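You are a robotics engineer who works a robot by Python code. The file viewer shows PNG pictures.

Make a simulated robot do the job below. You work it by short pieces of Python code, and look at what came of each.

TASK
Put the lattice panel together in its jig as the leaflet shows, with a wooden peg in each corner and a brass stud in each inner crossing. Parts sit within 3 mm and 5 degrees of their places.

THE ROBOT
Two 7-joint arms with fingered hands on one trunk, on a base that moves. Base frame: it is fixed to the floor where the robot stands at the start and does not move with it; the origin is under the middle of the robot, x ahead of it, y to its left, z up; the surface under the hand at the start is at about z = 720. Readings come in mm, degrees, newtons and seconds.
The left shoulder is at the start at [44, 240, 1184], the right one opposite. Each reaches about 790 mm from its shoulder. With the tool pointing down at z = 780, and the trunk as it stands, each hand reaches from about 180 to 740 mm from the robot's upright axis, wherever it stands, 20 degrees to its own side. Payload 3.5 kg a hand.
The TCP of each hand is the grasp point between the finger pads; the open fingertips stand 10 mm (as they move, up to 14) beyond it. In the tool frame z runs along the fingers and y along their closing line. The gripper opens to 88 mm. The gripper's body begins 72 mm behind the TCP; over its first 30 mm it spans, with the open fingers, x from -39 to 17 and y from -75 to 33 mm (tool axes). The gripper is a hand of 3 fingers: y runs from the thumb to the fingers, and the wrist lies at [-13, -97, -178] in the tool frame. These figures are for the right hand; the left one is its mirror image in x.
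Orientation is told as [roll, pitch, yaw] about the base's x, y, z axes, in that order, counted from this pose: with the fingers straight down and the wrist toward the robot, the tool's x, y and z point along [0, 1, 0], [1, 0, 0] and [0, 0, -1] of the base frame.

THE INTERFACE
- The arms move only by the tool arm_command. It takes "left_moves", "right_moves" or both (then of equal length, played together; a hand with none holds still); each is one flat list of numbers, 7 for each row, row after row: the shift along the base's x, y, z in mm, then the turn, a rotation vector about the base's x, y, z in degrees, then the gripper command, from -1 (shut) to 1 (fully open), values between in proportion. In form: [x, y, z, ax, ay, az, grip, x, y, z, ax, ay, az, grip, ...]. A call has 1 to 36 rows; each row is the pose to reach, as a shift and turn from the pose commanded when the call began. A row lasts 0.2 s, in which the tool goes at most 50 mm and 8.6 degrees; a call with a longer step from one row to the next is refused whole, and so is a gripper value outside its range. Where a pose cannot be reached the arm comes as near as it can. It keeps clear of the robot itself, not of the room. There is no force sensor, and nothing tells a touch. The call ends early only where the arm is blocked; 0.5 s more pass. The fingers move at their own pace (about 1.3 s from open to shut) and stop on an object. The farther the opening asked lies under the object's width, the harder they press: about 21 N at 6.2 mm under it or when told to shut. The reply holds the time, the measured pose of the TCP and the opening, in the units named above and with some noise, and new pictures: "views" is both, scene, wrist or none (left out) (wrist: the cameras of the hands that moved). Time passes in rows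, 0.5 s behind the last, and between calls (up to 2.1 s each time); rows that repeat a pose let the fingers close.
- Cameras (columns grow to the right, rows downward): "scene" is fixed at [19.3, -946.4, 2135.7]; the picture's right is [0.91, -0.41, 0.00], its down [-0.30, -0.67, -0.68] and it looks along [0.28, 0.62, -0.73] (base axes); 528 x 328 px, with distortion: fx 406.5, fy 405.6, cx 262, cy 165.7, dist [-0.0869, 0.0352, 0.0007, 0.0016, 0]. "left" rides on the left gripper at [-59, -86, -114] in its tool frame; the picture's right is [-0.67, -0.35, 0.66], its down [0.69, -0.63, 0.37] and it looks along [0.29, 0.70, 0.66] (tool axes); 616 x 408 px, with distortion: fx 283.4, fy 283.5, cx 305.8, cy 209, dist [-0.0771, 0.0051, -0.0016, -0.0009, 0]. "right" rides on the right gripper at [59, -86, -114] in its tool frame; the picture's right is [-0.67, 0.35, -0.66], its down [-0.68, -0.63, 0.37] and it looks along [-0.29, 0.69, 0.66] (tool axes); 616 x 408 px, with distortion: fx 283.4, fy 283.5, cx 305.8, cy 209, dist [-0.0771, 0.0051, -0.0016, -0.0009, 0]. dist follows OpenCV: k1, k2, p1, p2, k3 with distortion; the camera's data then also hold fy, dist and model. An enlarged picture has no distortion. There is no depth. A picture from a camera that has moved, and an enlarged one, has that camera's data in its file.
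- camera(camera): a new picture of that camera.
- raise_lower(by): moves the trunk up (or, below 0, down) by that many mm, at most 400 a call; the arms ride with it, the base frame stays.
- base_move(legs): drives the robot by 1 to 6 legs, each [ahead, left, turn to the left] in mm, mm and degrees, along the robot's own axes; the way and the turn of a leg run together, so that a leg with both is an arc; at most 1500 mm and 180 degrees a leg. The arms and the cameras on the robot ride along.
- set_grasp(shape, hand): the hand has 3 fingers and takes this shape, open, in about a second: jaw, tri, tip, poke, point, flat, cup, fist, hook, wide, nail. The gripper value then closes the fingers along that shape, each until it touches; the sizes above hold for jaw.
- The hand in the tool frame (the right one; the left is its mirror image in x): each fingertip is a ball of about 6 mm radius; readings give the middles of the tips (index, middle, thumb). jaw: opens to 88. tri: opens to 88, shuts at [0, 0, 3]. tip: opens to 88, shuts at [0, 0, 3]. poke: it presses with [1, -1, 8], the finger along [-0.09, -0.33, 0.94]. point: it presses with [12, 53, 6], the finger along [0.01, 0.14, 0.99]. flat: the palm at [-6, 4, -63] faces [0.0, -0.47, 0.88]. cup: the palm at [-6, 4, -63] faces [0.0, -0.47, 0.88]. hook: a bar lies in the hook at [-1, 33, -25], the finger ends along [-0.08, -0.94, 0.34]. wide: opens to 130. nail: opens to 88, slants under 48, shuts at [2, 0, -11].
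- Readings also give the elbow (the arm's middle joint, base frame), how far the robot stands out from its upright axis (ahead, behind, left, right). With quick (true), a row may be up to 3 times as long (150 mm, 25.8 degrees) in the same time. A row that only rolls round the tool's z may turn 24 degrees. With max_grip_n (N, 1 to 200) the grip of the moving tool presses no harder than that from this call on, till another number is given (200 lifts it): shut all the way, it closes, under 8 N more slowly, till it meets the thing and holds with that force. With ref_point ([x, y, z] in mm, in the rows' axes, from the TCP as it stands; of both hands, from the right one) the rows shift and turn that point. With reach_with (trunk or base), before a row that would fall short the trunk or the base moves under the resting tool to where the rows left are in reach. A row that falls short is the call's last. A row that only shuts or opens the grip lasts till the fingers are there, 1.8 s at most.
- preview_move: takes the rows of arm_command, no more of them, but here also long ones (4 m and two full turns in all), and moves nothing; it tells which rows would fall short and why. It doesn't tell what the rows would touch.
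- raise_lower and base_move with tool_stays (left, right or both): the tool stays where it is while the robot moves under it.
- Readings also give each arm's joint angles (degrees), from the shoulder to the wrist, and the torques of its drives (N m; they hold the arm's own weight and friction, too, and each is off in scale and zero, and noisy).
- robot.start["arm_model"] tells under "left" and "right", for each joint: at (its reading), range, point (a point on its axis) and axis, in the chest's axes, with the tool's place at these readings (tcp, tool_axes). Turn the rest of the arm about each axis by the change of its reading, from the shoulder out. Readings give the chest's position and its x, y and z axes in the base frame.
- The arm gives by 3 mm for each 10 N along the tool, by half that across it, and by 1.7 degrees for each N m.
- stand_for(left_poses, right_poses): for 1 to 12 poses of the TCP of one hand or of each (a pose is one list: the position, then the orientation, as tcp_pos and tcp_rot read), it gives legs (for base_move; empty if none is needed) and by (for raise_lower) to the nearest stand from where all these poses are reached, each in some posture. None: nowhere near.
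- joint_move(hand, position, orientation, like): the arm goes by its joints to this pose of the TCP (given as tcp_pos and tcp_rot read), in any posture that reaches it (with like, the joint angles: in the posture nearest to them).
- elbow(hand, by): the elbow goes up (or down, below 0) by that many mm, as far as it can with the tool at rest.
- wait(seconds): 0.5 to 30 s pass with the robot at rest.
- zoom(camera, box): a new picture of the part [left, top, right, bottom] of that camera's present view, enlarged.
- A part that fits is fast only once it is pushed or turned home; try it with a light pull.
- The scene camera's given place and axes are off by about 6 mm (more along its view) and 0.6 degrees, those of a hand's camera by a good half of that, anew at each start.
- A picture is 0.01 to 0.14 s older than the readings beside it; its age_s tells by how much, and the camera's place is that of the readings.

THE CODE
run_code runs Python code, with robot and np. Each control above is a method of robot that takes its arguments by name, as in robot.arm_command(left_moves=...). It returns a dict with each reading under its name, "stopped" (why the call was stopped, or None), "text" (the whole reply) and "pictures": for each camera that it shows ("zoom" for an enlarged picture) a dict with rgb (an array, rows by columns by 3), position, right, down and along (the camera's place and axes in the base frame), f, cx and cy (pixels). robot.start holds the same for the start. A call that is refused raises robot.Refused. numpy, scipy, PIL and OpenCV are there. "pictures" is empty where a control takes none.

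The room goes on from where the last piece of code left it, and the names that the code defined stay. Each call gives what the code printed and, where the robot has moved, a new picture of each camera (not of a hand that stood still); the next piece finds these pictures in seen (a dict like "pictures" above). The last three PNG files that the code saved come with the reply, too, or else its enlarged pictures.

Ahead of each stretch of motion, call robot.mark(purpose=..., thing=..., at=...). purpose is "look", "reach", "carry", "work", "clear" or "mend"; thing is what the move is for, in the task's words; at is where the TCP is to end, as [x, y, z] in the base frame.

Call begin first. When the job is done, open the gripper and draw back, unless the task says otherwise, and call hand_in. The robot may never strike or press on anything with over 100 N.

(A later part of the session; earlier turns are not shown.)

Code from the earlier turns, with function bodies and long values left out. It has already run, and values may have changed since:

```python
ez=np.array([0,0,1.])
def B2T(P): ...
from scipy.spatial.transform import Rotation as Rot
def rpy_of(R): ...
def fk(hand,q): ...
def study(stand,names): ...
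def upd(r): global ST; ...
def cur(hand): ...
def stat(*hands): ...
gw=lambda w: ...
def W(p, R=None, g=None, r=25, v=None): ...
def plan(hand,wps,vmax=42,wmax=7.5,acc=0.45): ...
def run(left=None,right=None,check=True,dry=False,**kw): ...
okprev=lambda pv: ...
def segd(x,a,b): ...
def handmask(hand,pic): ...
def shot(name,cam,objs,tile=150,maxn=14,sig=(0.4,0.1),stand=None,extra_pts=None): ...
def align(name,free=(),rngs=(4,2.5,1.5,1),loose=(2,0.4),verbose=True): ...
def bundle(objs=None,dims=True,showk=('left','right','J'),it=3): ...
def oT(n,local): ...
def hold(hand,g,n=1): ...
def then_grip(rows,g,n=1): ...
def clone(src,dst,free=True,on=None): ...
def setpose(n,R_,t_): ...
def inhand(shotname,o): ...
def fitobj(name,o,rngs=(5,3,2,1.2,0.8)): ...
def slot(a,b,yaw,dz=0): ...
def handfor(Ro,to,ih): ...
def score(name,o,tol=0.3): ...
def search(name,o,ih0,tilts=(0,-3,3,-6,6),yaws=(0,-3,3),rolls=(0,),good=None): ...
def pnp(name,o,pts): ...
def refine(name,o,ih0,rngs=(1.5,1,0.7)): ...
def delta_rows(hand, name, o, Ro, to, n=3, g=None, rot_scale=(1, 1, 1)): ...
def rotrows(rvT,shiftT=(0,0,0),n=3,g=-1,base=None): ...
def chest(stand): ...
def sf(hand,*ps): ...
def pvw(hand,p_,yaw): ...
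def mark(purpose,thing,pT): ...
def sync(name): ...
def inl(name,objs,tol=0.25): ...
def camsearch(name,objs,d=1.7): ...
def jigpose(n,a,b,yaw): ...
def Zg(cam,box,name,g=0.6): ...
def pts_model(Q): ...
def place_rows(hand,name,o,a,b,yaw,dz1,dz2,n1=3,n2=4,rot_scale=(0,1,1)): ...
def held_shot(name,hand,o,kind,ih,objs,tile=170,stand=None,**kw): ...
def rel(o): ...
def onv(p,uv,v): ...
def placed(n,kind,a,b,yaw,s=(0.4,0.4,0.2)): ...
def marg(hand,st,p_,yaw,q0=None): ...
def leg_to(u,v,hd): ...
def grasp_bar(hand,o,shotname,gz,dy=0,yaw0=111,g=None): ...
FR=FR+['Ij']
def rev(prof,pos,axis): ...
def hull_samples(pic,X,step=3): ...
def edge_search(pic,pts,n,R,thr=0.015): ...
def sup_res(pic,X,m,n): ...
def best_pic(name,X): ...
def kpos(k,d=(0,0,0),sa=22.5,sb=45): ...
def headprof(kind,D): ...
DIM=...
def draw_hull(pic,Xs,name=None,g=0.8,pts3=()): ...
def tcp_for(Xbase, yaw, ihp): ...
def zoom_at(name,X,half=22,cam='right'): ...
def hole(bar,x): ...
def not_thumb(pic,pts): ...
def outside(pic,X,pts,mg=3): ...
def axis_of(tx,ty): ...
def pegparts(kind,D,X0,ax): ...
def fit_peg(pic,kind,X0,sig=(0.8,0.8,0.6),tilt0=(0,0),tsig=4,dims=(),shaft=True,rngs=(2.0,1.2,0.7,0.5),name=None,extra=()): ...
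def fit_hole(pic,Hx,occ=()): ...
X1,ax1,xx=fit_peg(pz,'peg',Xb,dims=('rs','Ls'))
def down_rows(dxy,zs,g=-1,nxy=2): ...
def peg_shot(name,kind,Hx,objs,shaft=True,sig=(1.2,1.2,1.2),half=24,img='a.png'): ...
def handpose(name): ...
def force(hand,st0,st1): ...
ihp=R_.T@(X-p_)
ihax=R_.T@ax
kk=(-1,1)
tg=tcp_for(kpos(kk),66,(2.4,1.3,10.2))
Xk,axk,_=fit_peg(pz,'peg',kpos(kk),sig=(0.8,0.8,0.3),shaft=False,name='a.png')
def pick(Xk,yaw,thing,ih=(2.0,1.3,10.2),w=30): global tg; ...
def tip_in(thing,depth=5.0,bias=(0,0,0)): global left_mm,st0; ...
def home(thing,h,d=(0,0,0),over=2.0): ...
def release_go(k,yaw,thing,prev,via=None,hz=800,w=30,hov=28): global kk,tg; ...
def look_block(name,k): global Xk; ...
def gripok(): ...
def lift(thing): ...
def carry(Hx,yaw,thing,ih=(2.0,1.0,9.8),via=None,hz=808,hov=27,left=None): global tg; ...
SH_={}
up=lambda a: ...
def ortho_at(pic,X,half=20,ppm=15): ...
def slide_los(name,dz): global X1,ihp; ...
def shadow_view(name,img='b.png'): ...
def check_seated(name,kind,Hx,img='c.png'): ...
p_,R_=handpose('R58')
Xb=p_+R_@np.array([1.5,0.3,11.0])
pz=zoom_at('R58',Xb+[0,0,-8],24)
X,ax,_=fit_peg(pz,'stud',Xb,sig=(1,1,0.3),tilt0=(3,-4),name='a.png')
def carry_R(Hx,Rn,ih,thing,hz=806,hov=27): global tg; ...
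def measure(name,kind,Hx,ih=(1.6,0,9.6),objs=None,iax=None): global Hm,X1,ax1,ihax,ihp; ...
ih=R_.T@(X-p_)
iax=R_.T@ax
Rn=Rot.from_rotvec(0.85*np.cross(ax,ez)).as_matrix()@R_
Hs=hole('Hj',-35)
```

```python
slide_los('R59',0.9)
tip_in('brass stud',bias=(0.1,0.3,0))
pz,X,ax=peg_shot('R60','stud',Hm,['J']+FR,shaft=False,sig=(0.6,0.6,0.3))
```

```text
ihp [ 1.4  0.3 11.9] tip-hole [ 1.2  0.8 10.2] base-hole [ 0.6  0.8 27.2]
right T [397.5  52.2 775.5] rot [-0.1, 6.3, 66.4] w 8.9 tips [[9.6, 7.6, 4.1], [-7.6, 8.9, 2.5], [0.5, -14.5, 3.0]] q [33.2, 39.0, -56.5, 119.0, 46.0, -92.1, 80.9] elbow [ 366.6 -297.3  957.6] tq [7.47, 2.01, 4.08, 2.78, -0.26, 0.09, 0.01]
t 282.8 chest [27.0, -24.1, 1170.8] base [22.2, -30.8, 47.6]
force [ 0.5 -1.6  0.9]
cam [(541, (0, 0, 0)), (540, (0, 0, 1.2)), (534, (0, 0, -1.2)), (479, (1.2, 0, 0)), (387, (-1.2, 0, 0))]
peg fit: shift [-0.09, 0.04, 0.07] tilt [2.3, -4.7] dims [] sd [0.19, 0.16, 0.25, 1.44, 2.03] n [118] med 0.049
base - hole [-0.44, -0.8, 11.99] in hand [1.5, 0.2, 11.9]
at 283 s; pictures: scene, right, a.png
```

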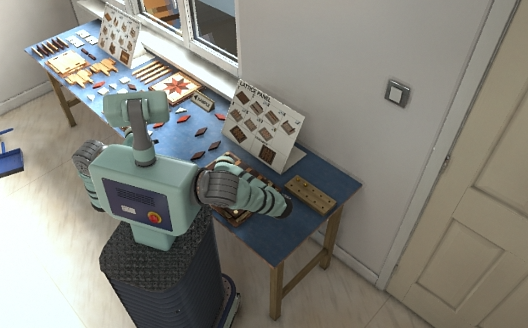

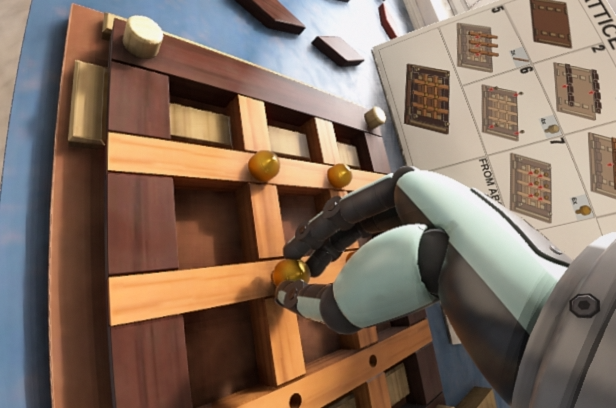

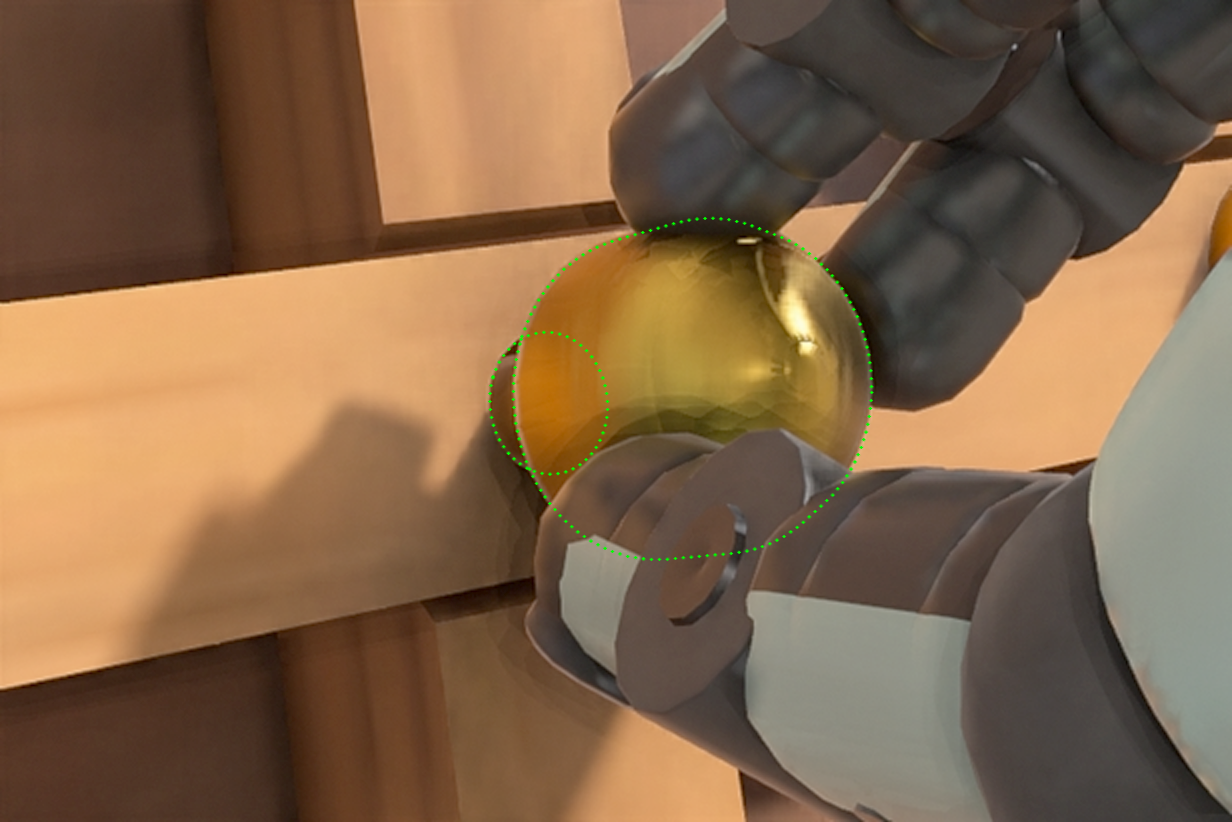

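```python
home('brass stud',12.0,(0.3,0.8,0))
pz,X,ax=peg_shot('R61','stud',Hm,['J']+FR,shaft=False,sig=(0.6,0.6,1.0)); SH_['H-']=Hm.copy()
```

```text
right T [397.   53.8 764.5] rot [0.0, 6.1, 66.5] w 9.6 tips [[7.9, 8.3, 4.8], [-6.6, 10.3, 3.5], [-0.8, -13.5, 2.4]] q [33.2, 38.8, -57.9, 116.9, 43.8, -89.2, 80.3] elbow [ 366.2 -297.7  952.6] tq [6.57, 3.13, 3.25, 1.89, 0.16, 0.02, 0.05]
t 284.0 chest [26.5, -25.3, 1170.0] base [22.2, -30.8, 47.6]
force [0.4 0.3 2.9]
cam [(506, (0, 0, 0)), (506, (0, 0, 1.2)), (504, (0, 0, -1.2)), (467, (1.2, 0, 0)), (365, (-1.2, 0, 0))]
peg fit: shift [0.51, -0.33, -0.11] tilt [3.6, 2.6] dims [] sd [0.36, 0.22, 0.42, 1.2, 1.8] n [111] med 0.052
base - hole [0.41, 0.34, -0.45] in hand [0.8, 0.4, 12.0]
at 284 s; pictures: scene, right, a.png
```

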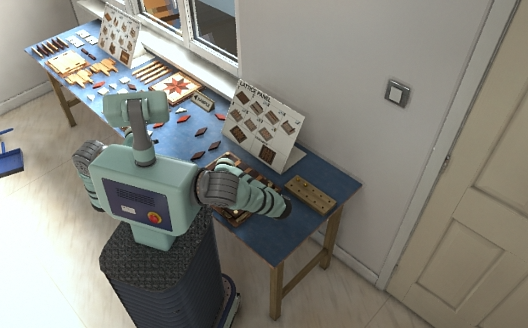

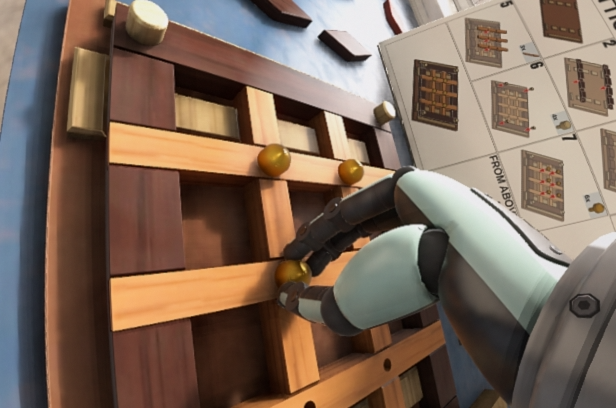

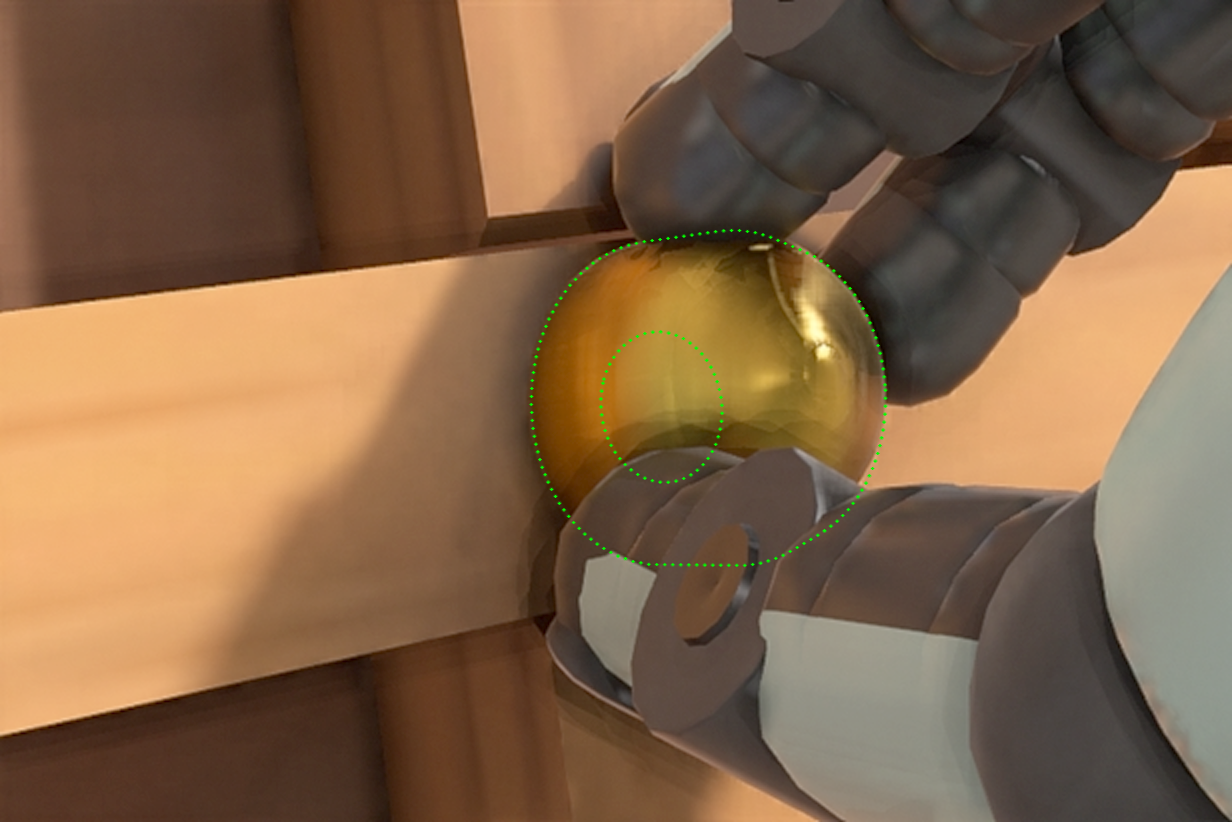

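```python
release_go((1,1),66,'brass stud','brass stud',hz=800)
look_block('R62',kk)
```

```text
right T [ 660.1 -196.7  779.6] rot [0.1, 0.3, 65.9] w 28.3 tips [[8.7, 19.7, 3.5], [-7.7, 21.2, 3.9], [0.8, -21.3, 2.1]] q [32.0, 72.0, -47.3, 81.4, 91.9, -34.4, -0.2] elbow [ 381.7 -419.3 1079.5] tq [8.22, 10.76, 5.32, 0.4, 0.14, 0.43, 0.04]
t 288.7 chest [27.4, -24.6, 1171.5] base [22.2, -30.8, 47.6]
cam [(114, (0, 0, 0)), (114, (0, 1.2, 0)), (114, (0, 0, 1.2)), (110, (0, 0, -1.2)), (90, (0, -1.2, 0))]
sync [ 659.6 -198.5  780.1]
peg fit: shift [-0.22, -0.01, 0.05] tilt [0.2, 0.1] dims [] sd [0.11, 0.07, 0.17, 0.28, 0.29] n [165] med 0.062
at 289 s; pictures: scene, right, a.png
```

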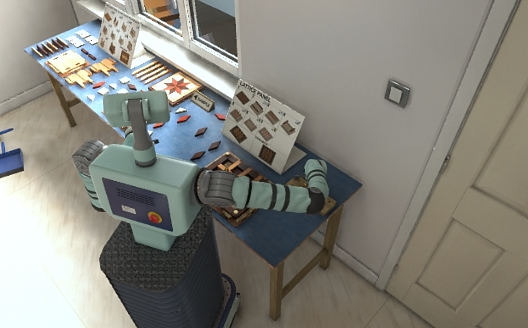

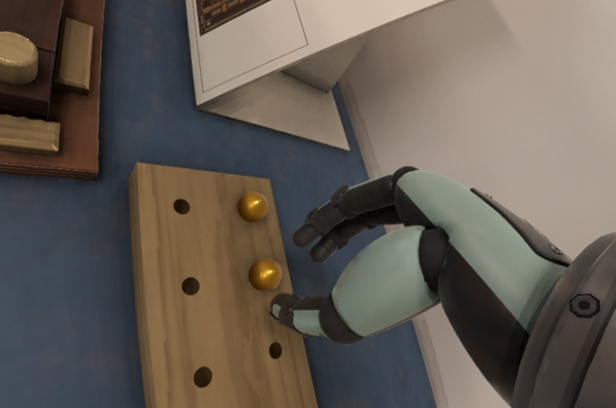

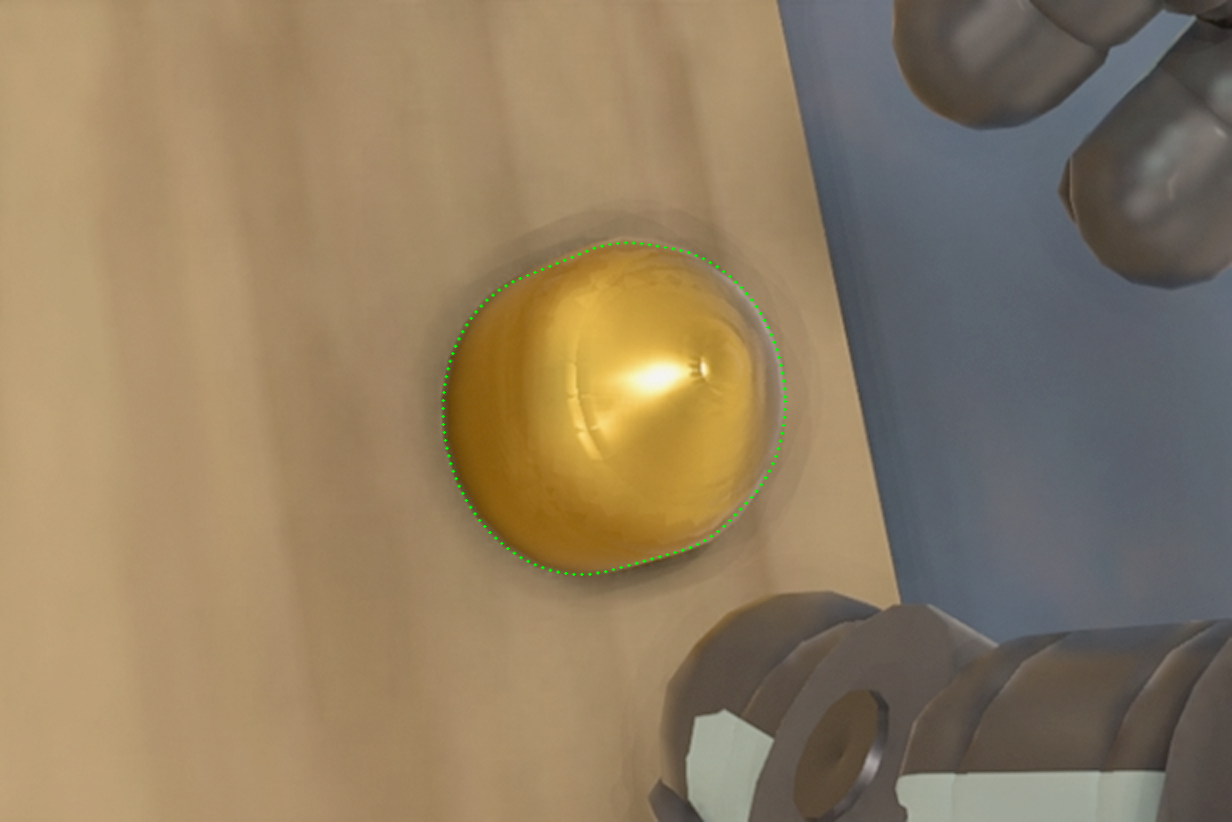

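```python
pick(np.r_[Xk[:2],kpos(kk)[2]],66,'brass stud',ih=(2.3,2.4,9.7))
pa=robot.zoom(camera='right',box=[235,225,360,330])
if gripok(): lift('brass stud')
pz=robot.zoom(camera='right',box=[235,225,360,330])
```

```text
right T [ 657.8 -193.8  753. ] rot [0.2, 0.0, 65.9] w 10.7 tips [[7.7, 8.9, 4.4], [-7.3, 11.0, 3.4], [-0.2, -13.9, 1.9]] q [31.1, 68.3, -47.6, 77.8, 90.9, -31.9, -3.3] elbow [ 381.  -409.2 1062.4] tq [7.14, 10.12, 4.56, 0.01, 0.09, -0.17, -0.04]
t 291.4 chest [27.2, -24.4, 1171.5] base [22.2, -30.8, 47.6]
right T [ 657.9 -192.2  779. ] rot [0.1, 0.1, 66.0] w 11.6 tips [[7.7, 8.9, 4.4], [-7.3, 11.0, 3.4], [-0.2, -13.9, 1.9]] q [31.8, 71.7, -47.1, 82.0, 90.6, -34.1, 1.0] elbow [ 381.9 -419.3 1083.2] tq [8.92, 10.55, 5.79, 0.41, 0.19, 0.39, 0.06]
t 293.7 chest [27.4, -24.6, 1171.5] base [22.2, -30.8, 47.6]
at 294 s; pictures: scene, right, 1224_zoom.png, 1227_zoom.png
```

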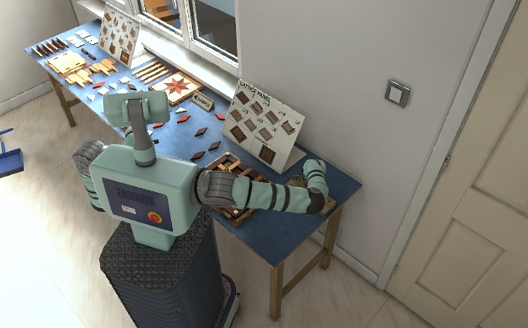

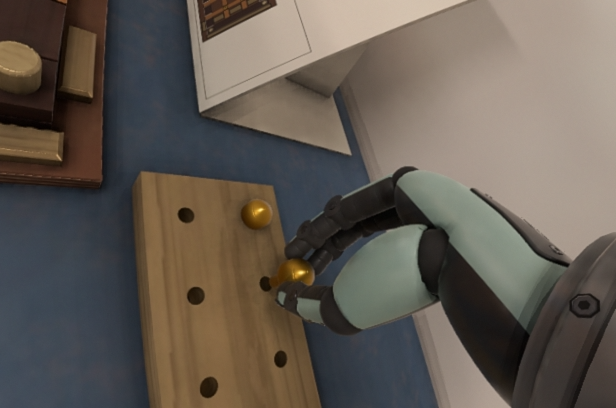

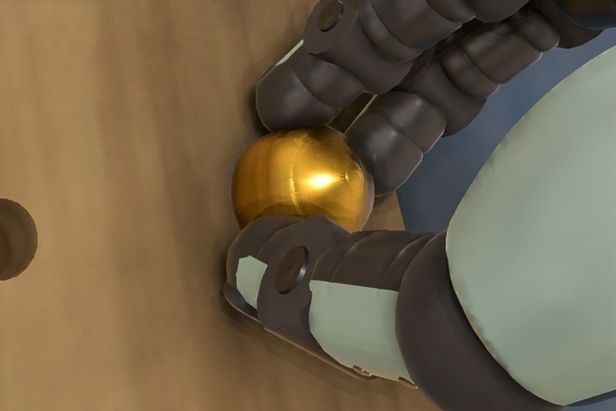

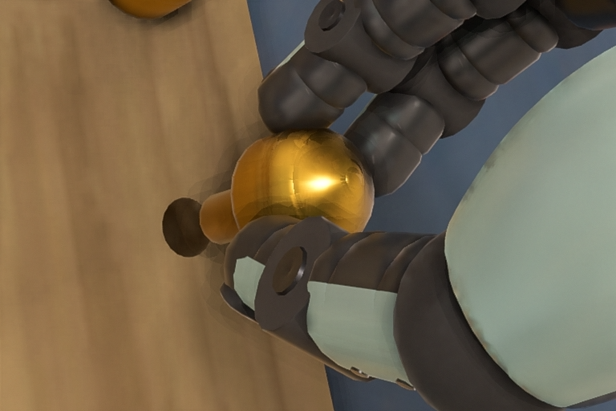

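```python
Hs=hole('Ij',35); print(B2T(Hs))
carry(Hs,66,'brass stud',ih=(0.6,0.4,9.9),hz=808,hov=26)
measure('R63','stud',Hs,ih=(0.6,0.4,9.9)); print('sync',B2T(cur('right')[0]),'target',tg); shadow_view('R63')
X=check_seated('R63','stud',SH_['H+'],img=None); X=check_seated('R63','stud',SH_['H-'])
```

```text
[466.  -18.1 753.2]
right T [466.8 -17.9 790. ] rot [0.1, 0.1, 65.9] w 11.6 tips [[8.4, 9.1, 2.9], [-6.9, 9.6, 3.1], [-0.2, -13.9, 1.9]] q [26.4, 55.0, -47.9, 121.1, 42.8, -71.5, 68.5] elbow [ 363.9 -382.3  998.4] tq [6.54, 5.66, 4.89, 2.52, -0.04, 0.25, -0.01]
t 297.0 chest [29.0, -25.2, 1171.3] base [22.2, -30.8, 47.6]
cam [(627, (0, 0, -1.2)), (626, (0, 0, 0)), (625, (0, 0, 1.2)), (489, (0, -1.2, 0)), (463, (-1.2, 0, 0))]
peg fit: shift [-0.57, -0.73, 0.09] tilt [2.8, -0.2] dims [] sd [0.27, 0.17, 0.37, 0.28, 0.29] n [105, 51] med 0.077
hole shift [0.05, 0.04, 0.0] 80
ihp [ 0.5 -0.5  9.8] axis T [-2.2 -4.4 99.9] tip-hole [ 0.3 -1.3  9.7] base-hole [-0.  -2.  26.7]
sync [466.7 -20.  789.8] target [466.1 -18.8 789.1]
peg fit: shift [0.1, -0.3, 0.14] tilt [0.3, -0.2] dims [] sd [0.15, 0.22, 0.27, 0.68, 0.61] n [187] med 0.096
peg fit: shift [0.5, -0.28, -0.57] tilt [0.2, -0.2] dims [] sd [0.04, 0.15, 0.27, 0.89, 0.46] n [187] med 0.083
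at 297 s; pictures: scene, right, a.png, b.png, c.png
```

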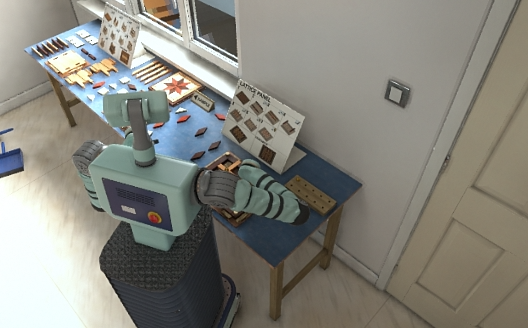

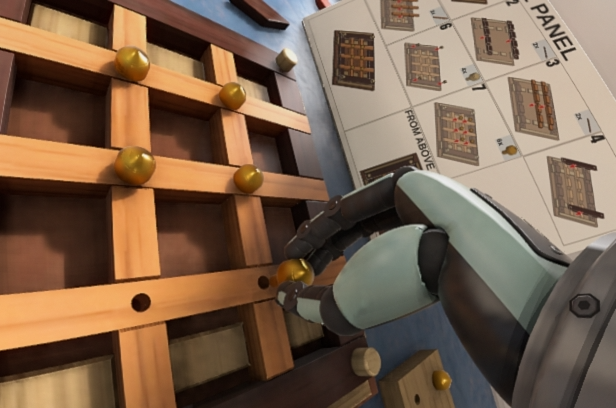

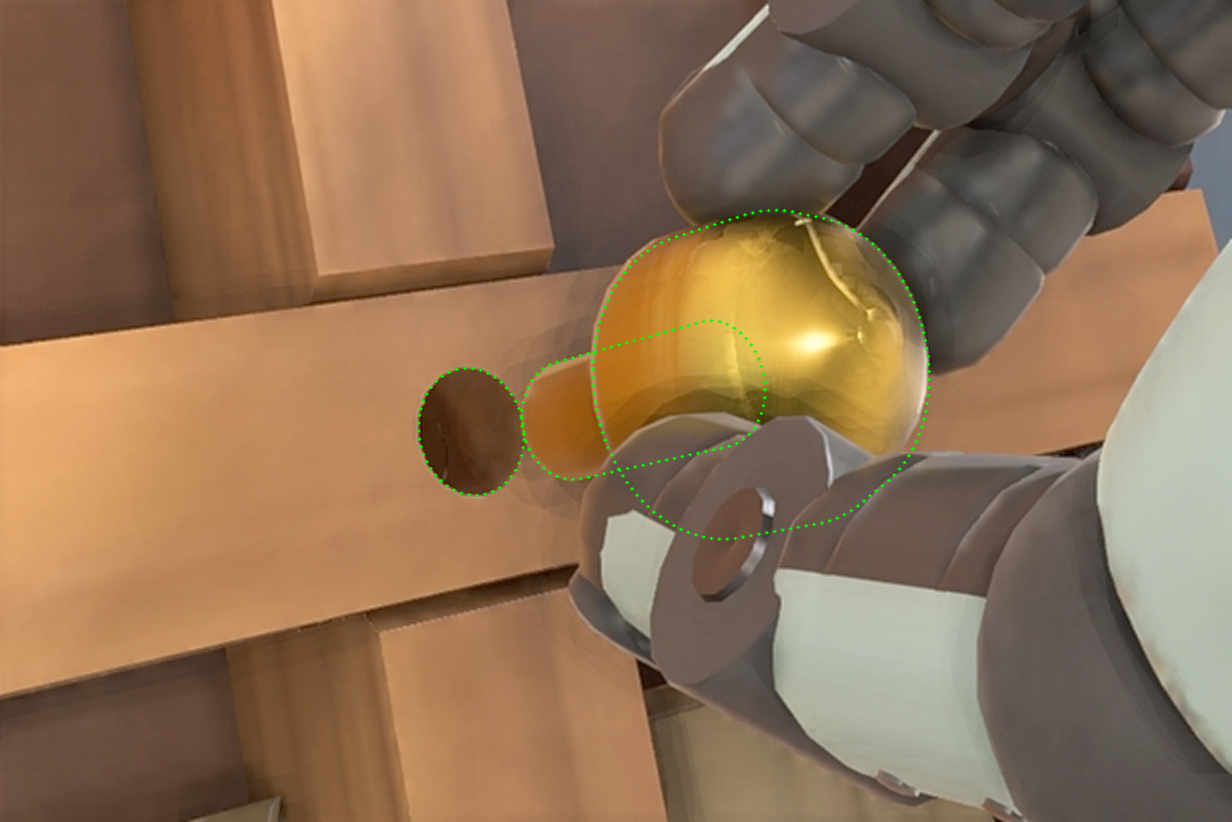

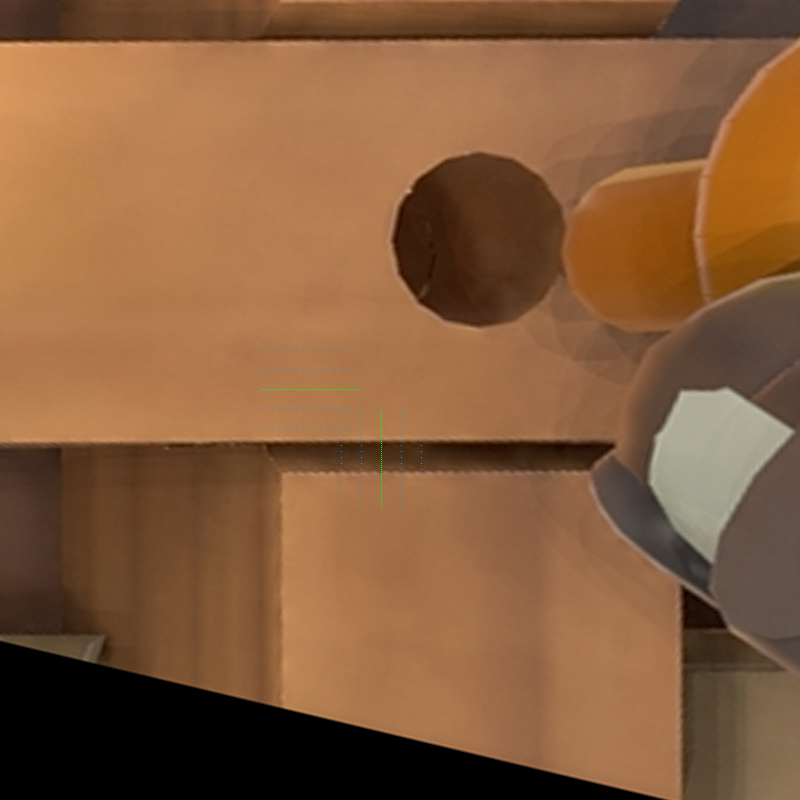

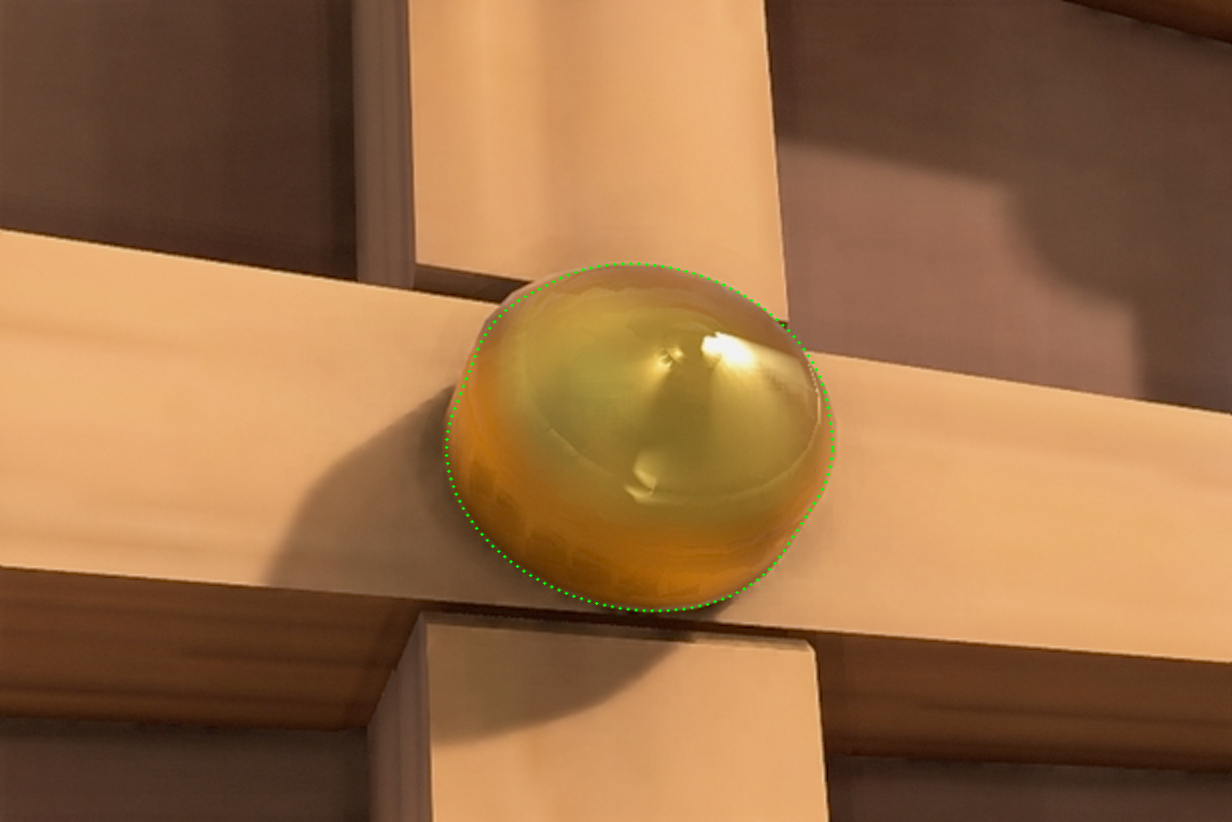

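```python
slide_los('R63',0.4)
tip_in('brass stud',bias=(0.0,0.3,0))
pz,X,ax=peg_shot('R64','stud',Hm,['J']+FR,shaft=False,sig=(0.6,0.6,0.3))
```

```text
ihp [ 0.7 -0.8  9.4] tip-hole [ 0.  -1.3 10.1] base-hole [-0.3 -2.  27.1]
right T [467.  -15.8 772.9] rot [0.2, 0.1, 65.9] w 10.4 tips [[8.0, 9.3, 4.5], [-7.2, 11.1, 3.1], [1.3, -13.9, 2.4]] q [25.7, 53.5, -48.7, 118.7, 40.4, -69.5, 67.4] elbow [ 357.5 -374.9  990.1] tq [6.89, 5.12, 4.61, 2.51, -0.24, 0.13, 0.03]
t 298.5 chest [28.9, -25.2, 1171.3] base [22.2, -30.8, 47.6]
force [-0.6 -1.7  1.2]
cam [(574, (0, 0, 0)), (573, (0, 0, 1.2)), (572, (0, 0, -1.2)), (465, (1.2, 0, 0)), (438, (-1.2, 0, 0))]
peg fit: shift [-0.15, 0.6, -0.02] tilt [5.6, 1.4] dims [] sd [0.26, 0.17, 0.25, 1.15, 1.34] n [113] med 0.081
base - hole [-0.43, 0.21, 12.31] in hand [1.2, -0.4, 9.4]
at 298 s; pictures: scene, right, a.png
```

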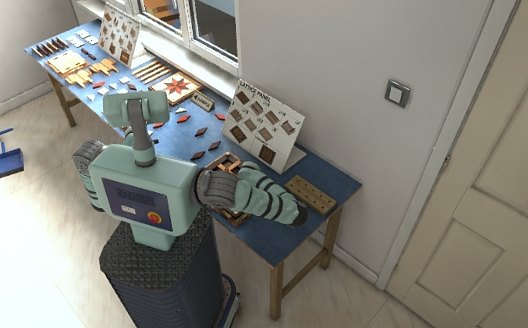

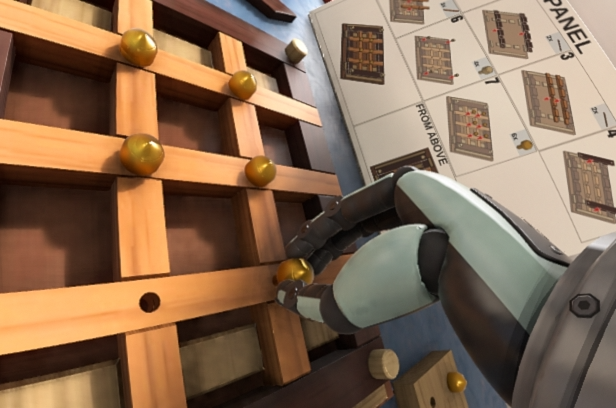

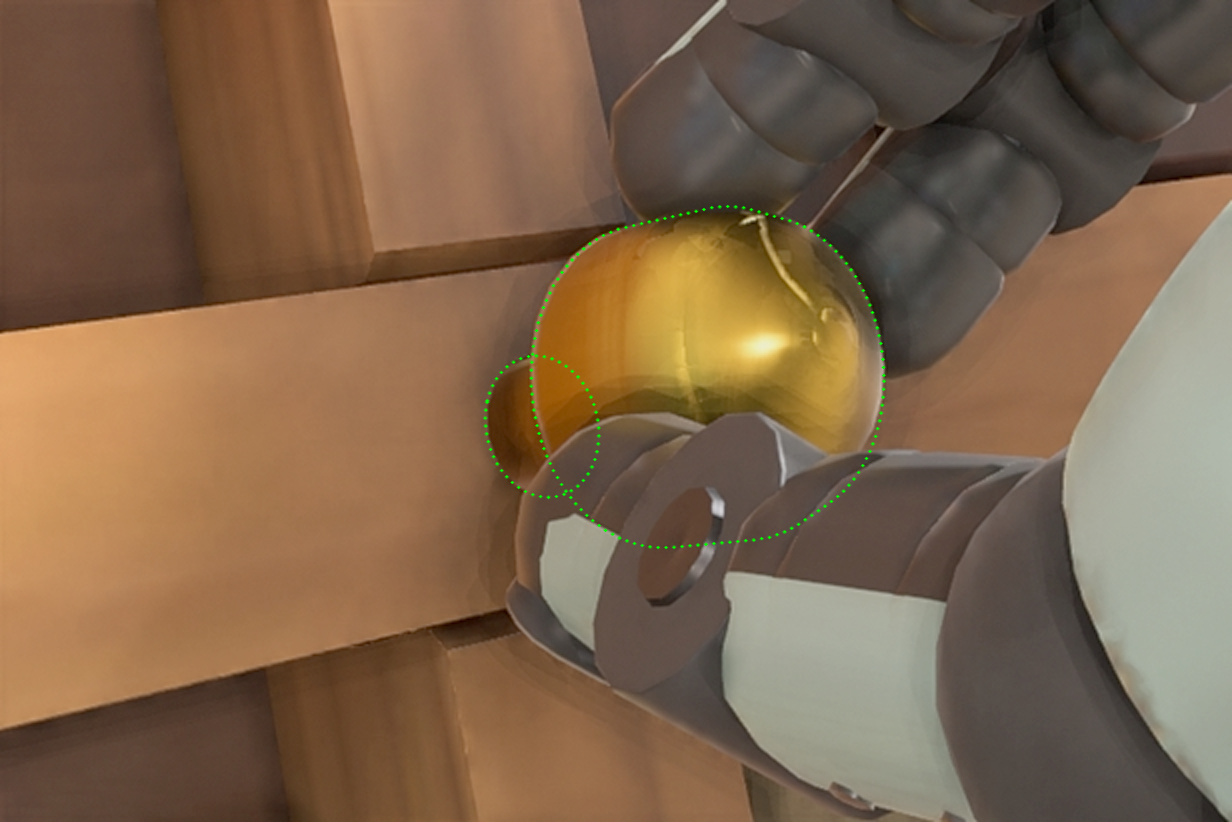

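```python
home('brass stud',12.3,(0.3,-0.2,0))
pz,X,ax=peg_shot('R65','stud',Hm,['J']+FR,shaft=False,sig=(0.6,0.6,1.0)); SH_['I+']=Hm.copy()
```

```text
right T [465.8 -17.4 762. ] rot [0.1, -0.1, 66.0] w 10.4 tips [[8.0, 9.3, 4.5], [-7.2, 11.1, 3.1], [-0.3, -14.3, 1.8]] q [24.9, 52.6, -49.2, 116.7, 38.4, -67.3, 66.4] elbow [ 355.4 -377.4  987.2] tq [4.5, 6.12, 3.11, 1.43, 0.2, -0.36, -0.01]
t 299.9 chest [26.7, -24.7, 1172.2] base [22.2, -30.8, 47.6]
force [1.  1.7 3.9]
cam [(497, (0, 0, 0)), (479, (0, 0, -1.2)), (435, (0, 0, 1.2)), (421, (1.2, 0, 0)), (413, (0, -1.2, 0))]
peg fit: shift [0.27, 0.26, 0.38] tilt [4.7, 2.6] dims [] sd [0.42, 0.26, 0.45, 1.0, 1.42] n [109] med 0.043
base - hole [-0.01, -0.34, 0.72] in hand [0.7, -0.4, 9.0]
at 300 s; pictures: scene, right, a.png
```

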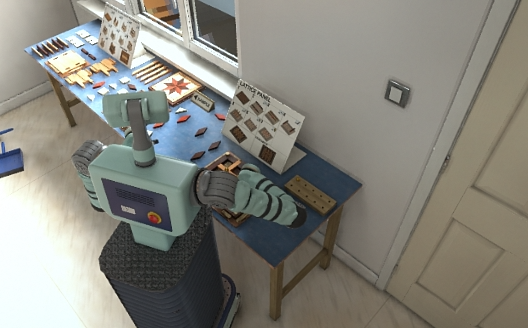

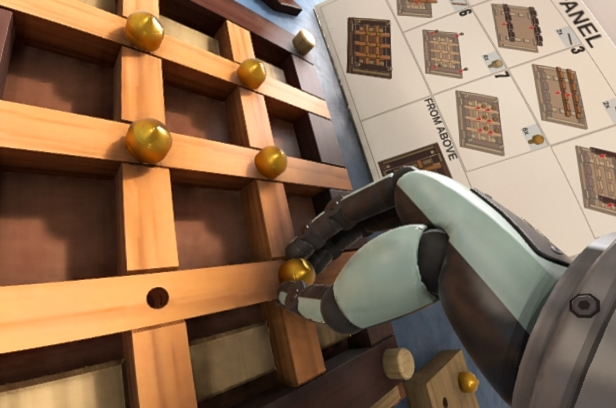

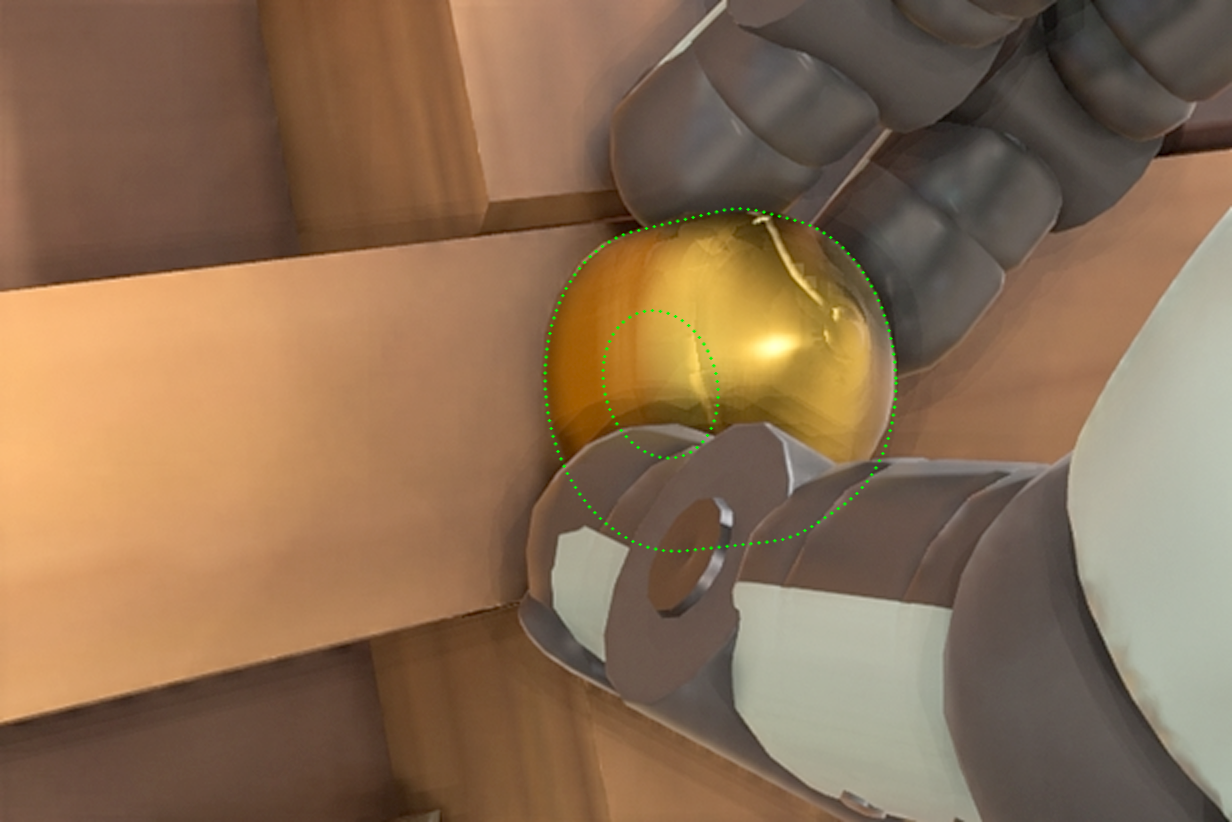

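```python
release_go((1,2),66,'brass stud','brass stud',hz=800)
look_block('R66',kk)
```

```text
right T [ 657.7 -149.   781.3] rot [0.2, 0.1, 65.9] w 27.9 tips [[6.5, 21.2, 3.3], [-6.3, 20.6, 3.4], [-1.0, -22.8, 2.9]] q [37.0, 68.7, -50.8, 83.4, 82.1, -36.1, 12.4] elbow [ 395.6 -400.5 1077.2] tq [9.17, 9.87, 5.25, 0.25, 0.22, 0.28, -0.01]
t 305.0 chest [28.7, -25.8, 1170.6] base [22.2, -30.8, 47.6]
cam [(133, (0, 0, 1.2)), (132, (0, 1.2, 0)), (130, (0, 0, 0)), (130, (0, 0, -1.2)), (116, (-1.2, 1.2, 0))]
sync [ 657.9 -150.   781.4]
peg fit: shift [-0.17, -0.24, 0.09] tilt [0.2, 0.1] dims [] sd [0.11, 0.07, 0.17, 0.28, 0.29] n [143] med 0.051
at 305 s; pictures: scene, right, a.png
```

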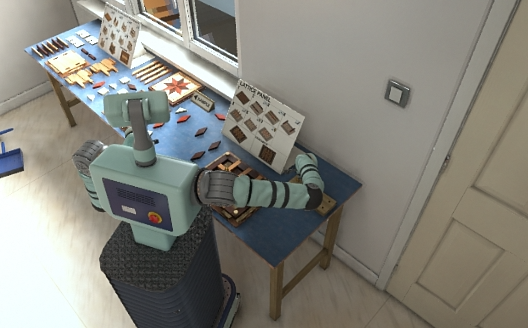

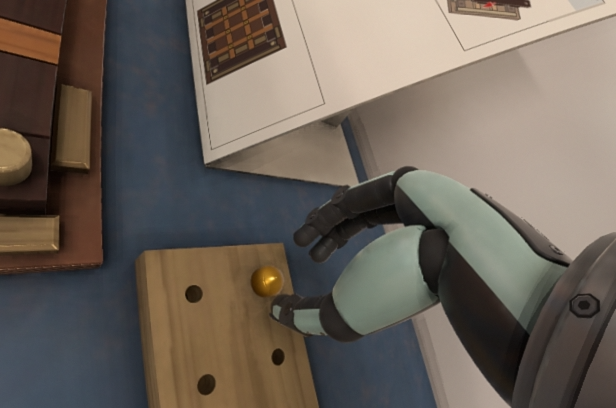

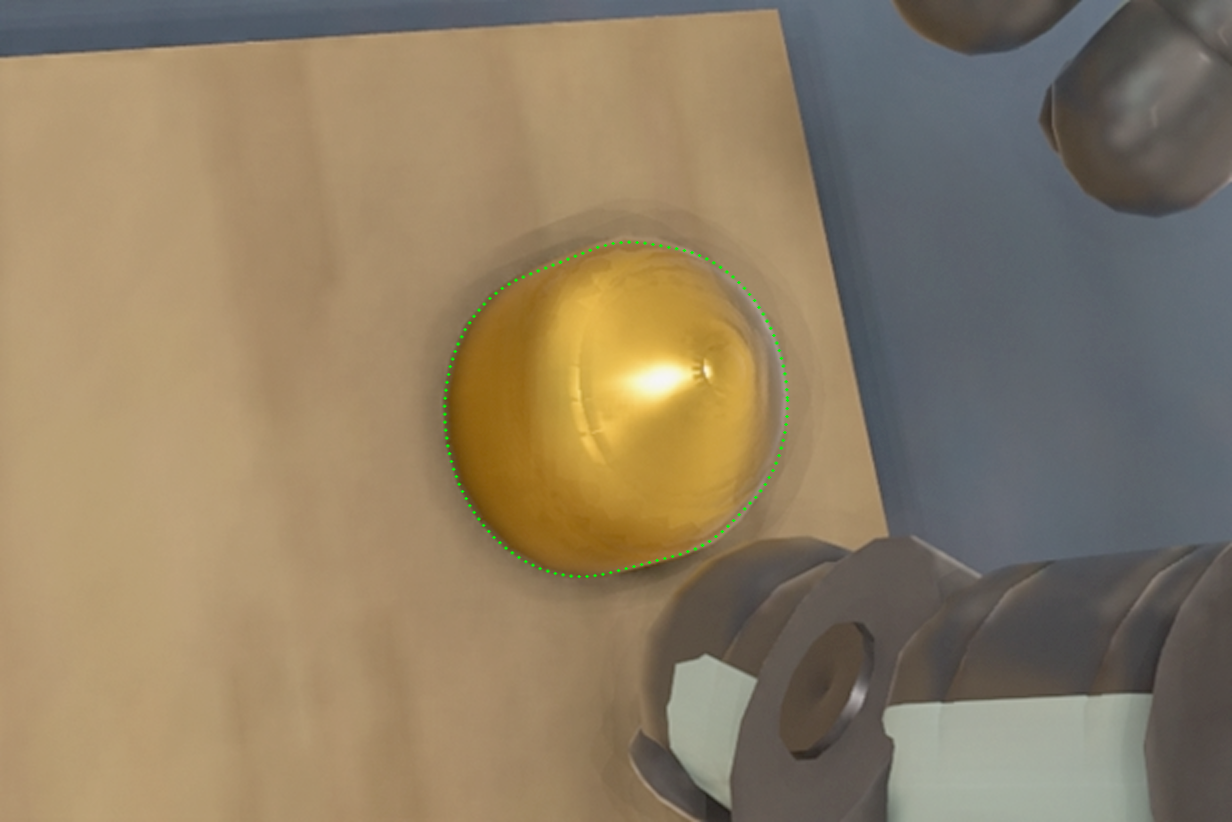

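```python
pick(np.r_[Xk[:2],kpos(kk)[2]],66,'brass stud',ih=(2.4,2.2,9.7))
pa=robot.zoom(camera='right',box=[235,225,360,330])
if gripok(): lift('brass stud')
pz=robot.zoom(camera='right',box=[235,225,360,330])
Hs=hole('Ij',-35); print(B2T(Hs))
for yw in (66,80): print(yw,pvw('right',tcp_for(Hs+[0,0,42],yw,(2.4,1.3,10)),yw))
```

```text
right T [ 659.1 -150.   752.3] rot [0.3, 0.0, 66.4] w 10.3 tips [[9.0, 12.4, 4.1], [-6.2, 11.6, 3.2], [-0.5, -12.1, 2.8]] q [36.2, 65.1, -51.4, 78.4, 83.1, -33.6, 6.8] elbow [ 396.  -391.5 1056.5] tq [8.63, 8.93, 5.14, 0.32, 0.19, 0.45, 0.0]
t 307.4 chest [28.7, -25.8, 1170.6] base [22.2, -30.8, 47.6]
right T [ 659.4 -149.2  778.6] rot [0.3, 0.0, 66.4] w 10.0 tips [[8.4, 12.8, 3.3], [-7.6, 11.1, 3.4], [-0.5, -12.1, 2.8]] q [37.0, 68.1, -50.6, 82.3, 83.4, -36.0, 10.2] elbow [ 396.2 -397.7 1071. ] tq [9.18, 9.74, 5.76, 0.6, 0.25, 0.32, 0.09]
t 309.0 chest [28.8, -25.8, 1170.6] base [22.2, -30.8, 47.6]
[396.  -18.3 753.2]
66 every row is in reach
80 every row is in reach
at 309 s; pictures: scene, right, 1285_zoom.png, 1288_zoom.png
```

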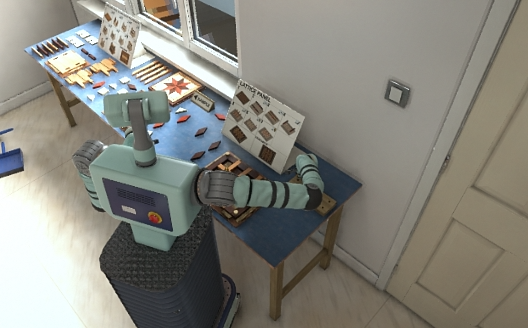

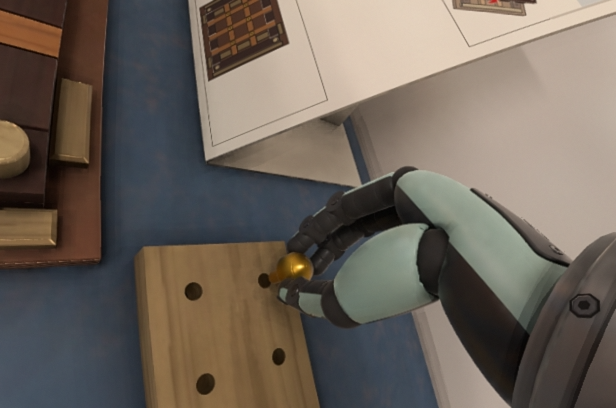

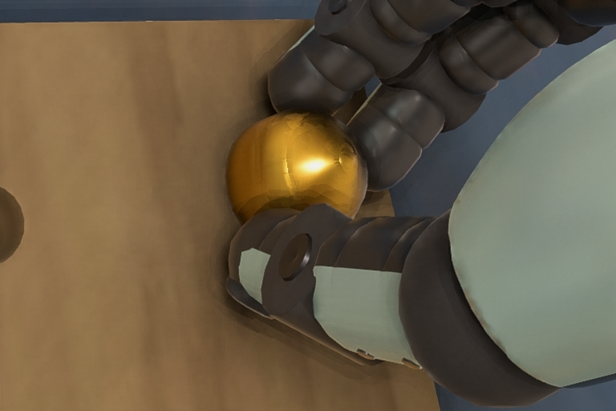

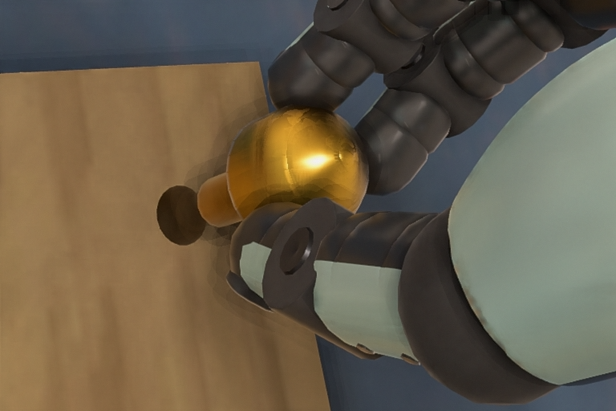

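```python
carry(Hs,70,'brass stud',ih=(2.3,1.7,10.0),hz=808,hov=26)
measure('R67','stud',Hs,ih=(2.3,1.7,10.0)); print('sync',B2T(cur('right')[0]),'target',tg); shadow_view('R67')
```

```text
right T [395.  -22.  790.2] rot [-0.1, -0.2, 70.2] w 9.2 tips [[8.3, 12.7, 3.9], [-6.2, 11.2, 2.6], [-0.5, -12.1, 2.8]] q [20.9, 54.1, -51.3, 131.6, 36.4, -77.8, 72.7] elbow [ 341.1 -388.8  982.1] tq [5.28, 4.71, 3.98, 3.03, -0.11, 0.27, -0.01]
t 311.6 chest [27.7, -25.5, 1170.8] base [22.2, -30.8, 47.6]
cam [(681, (0, 0, 0)), (680, (0, 0, -1.2)), (676, (0, 0, 1.2)), (565, (1.2, 0, 0)), (491, (0, -1.2, 0))]
peg fit: shift [-0.5, 0.15, -0.04] tilt [-1.2, -1.3] dims [] sd [0.23, 0.17, 0.33, 0.28, 0.26] n [118, 59] med 0.109
hole shift [0.28, -0.02, 0.0] 69
ihp [ 2.8  1.5 10. ] axis T [ -1.4   2.8 100. ] tip-hole [-1.  -2.   9.7] base-hole [-1.2 -1.5 26.7]
sync [396.1 -22.8 790. ] target [396.6 -21.1 789.2]
at 312 s; pictures: scene, right, a.png, b.png
```

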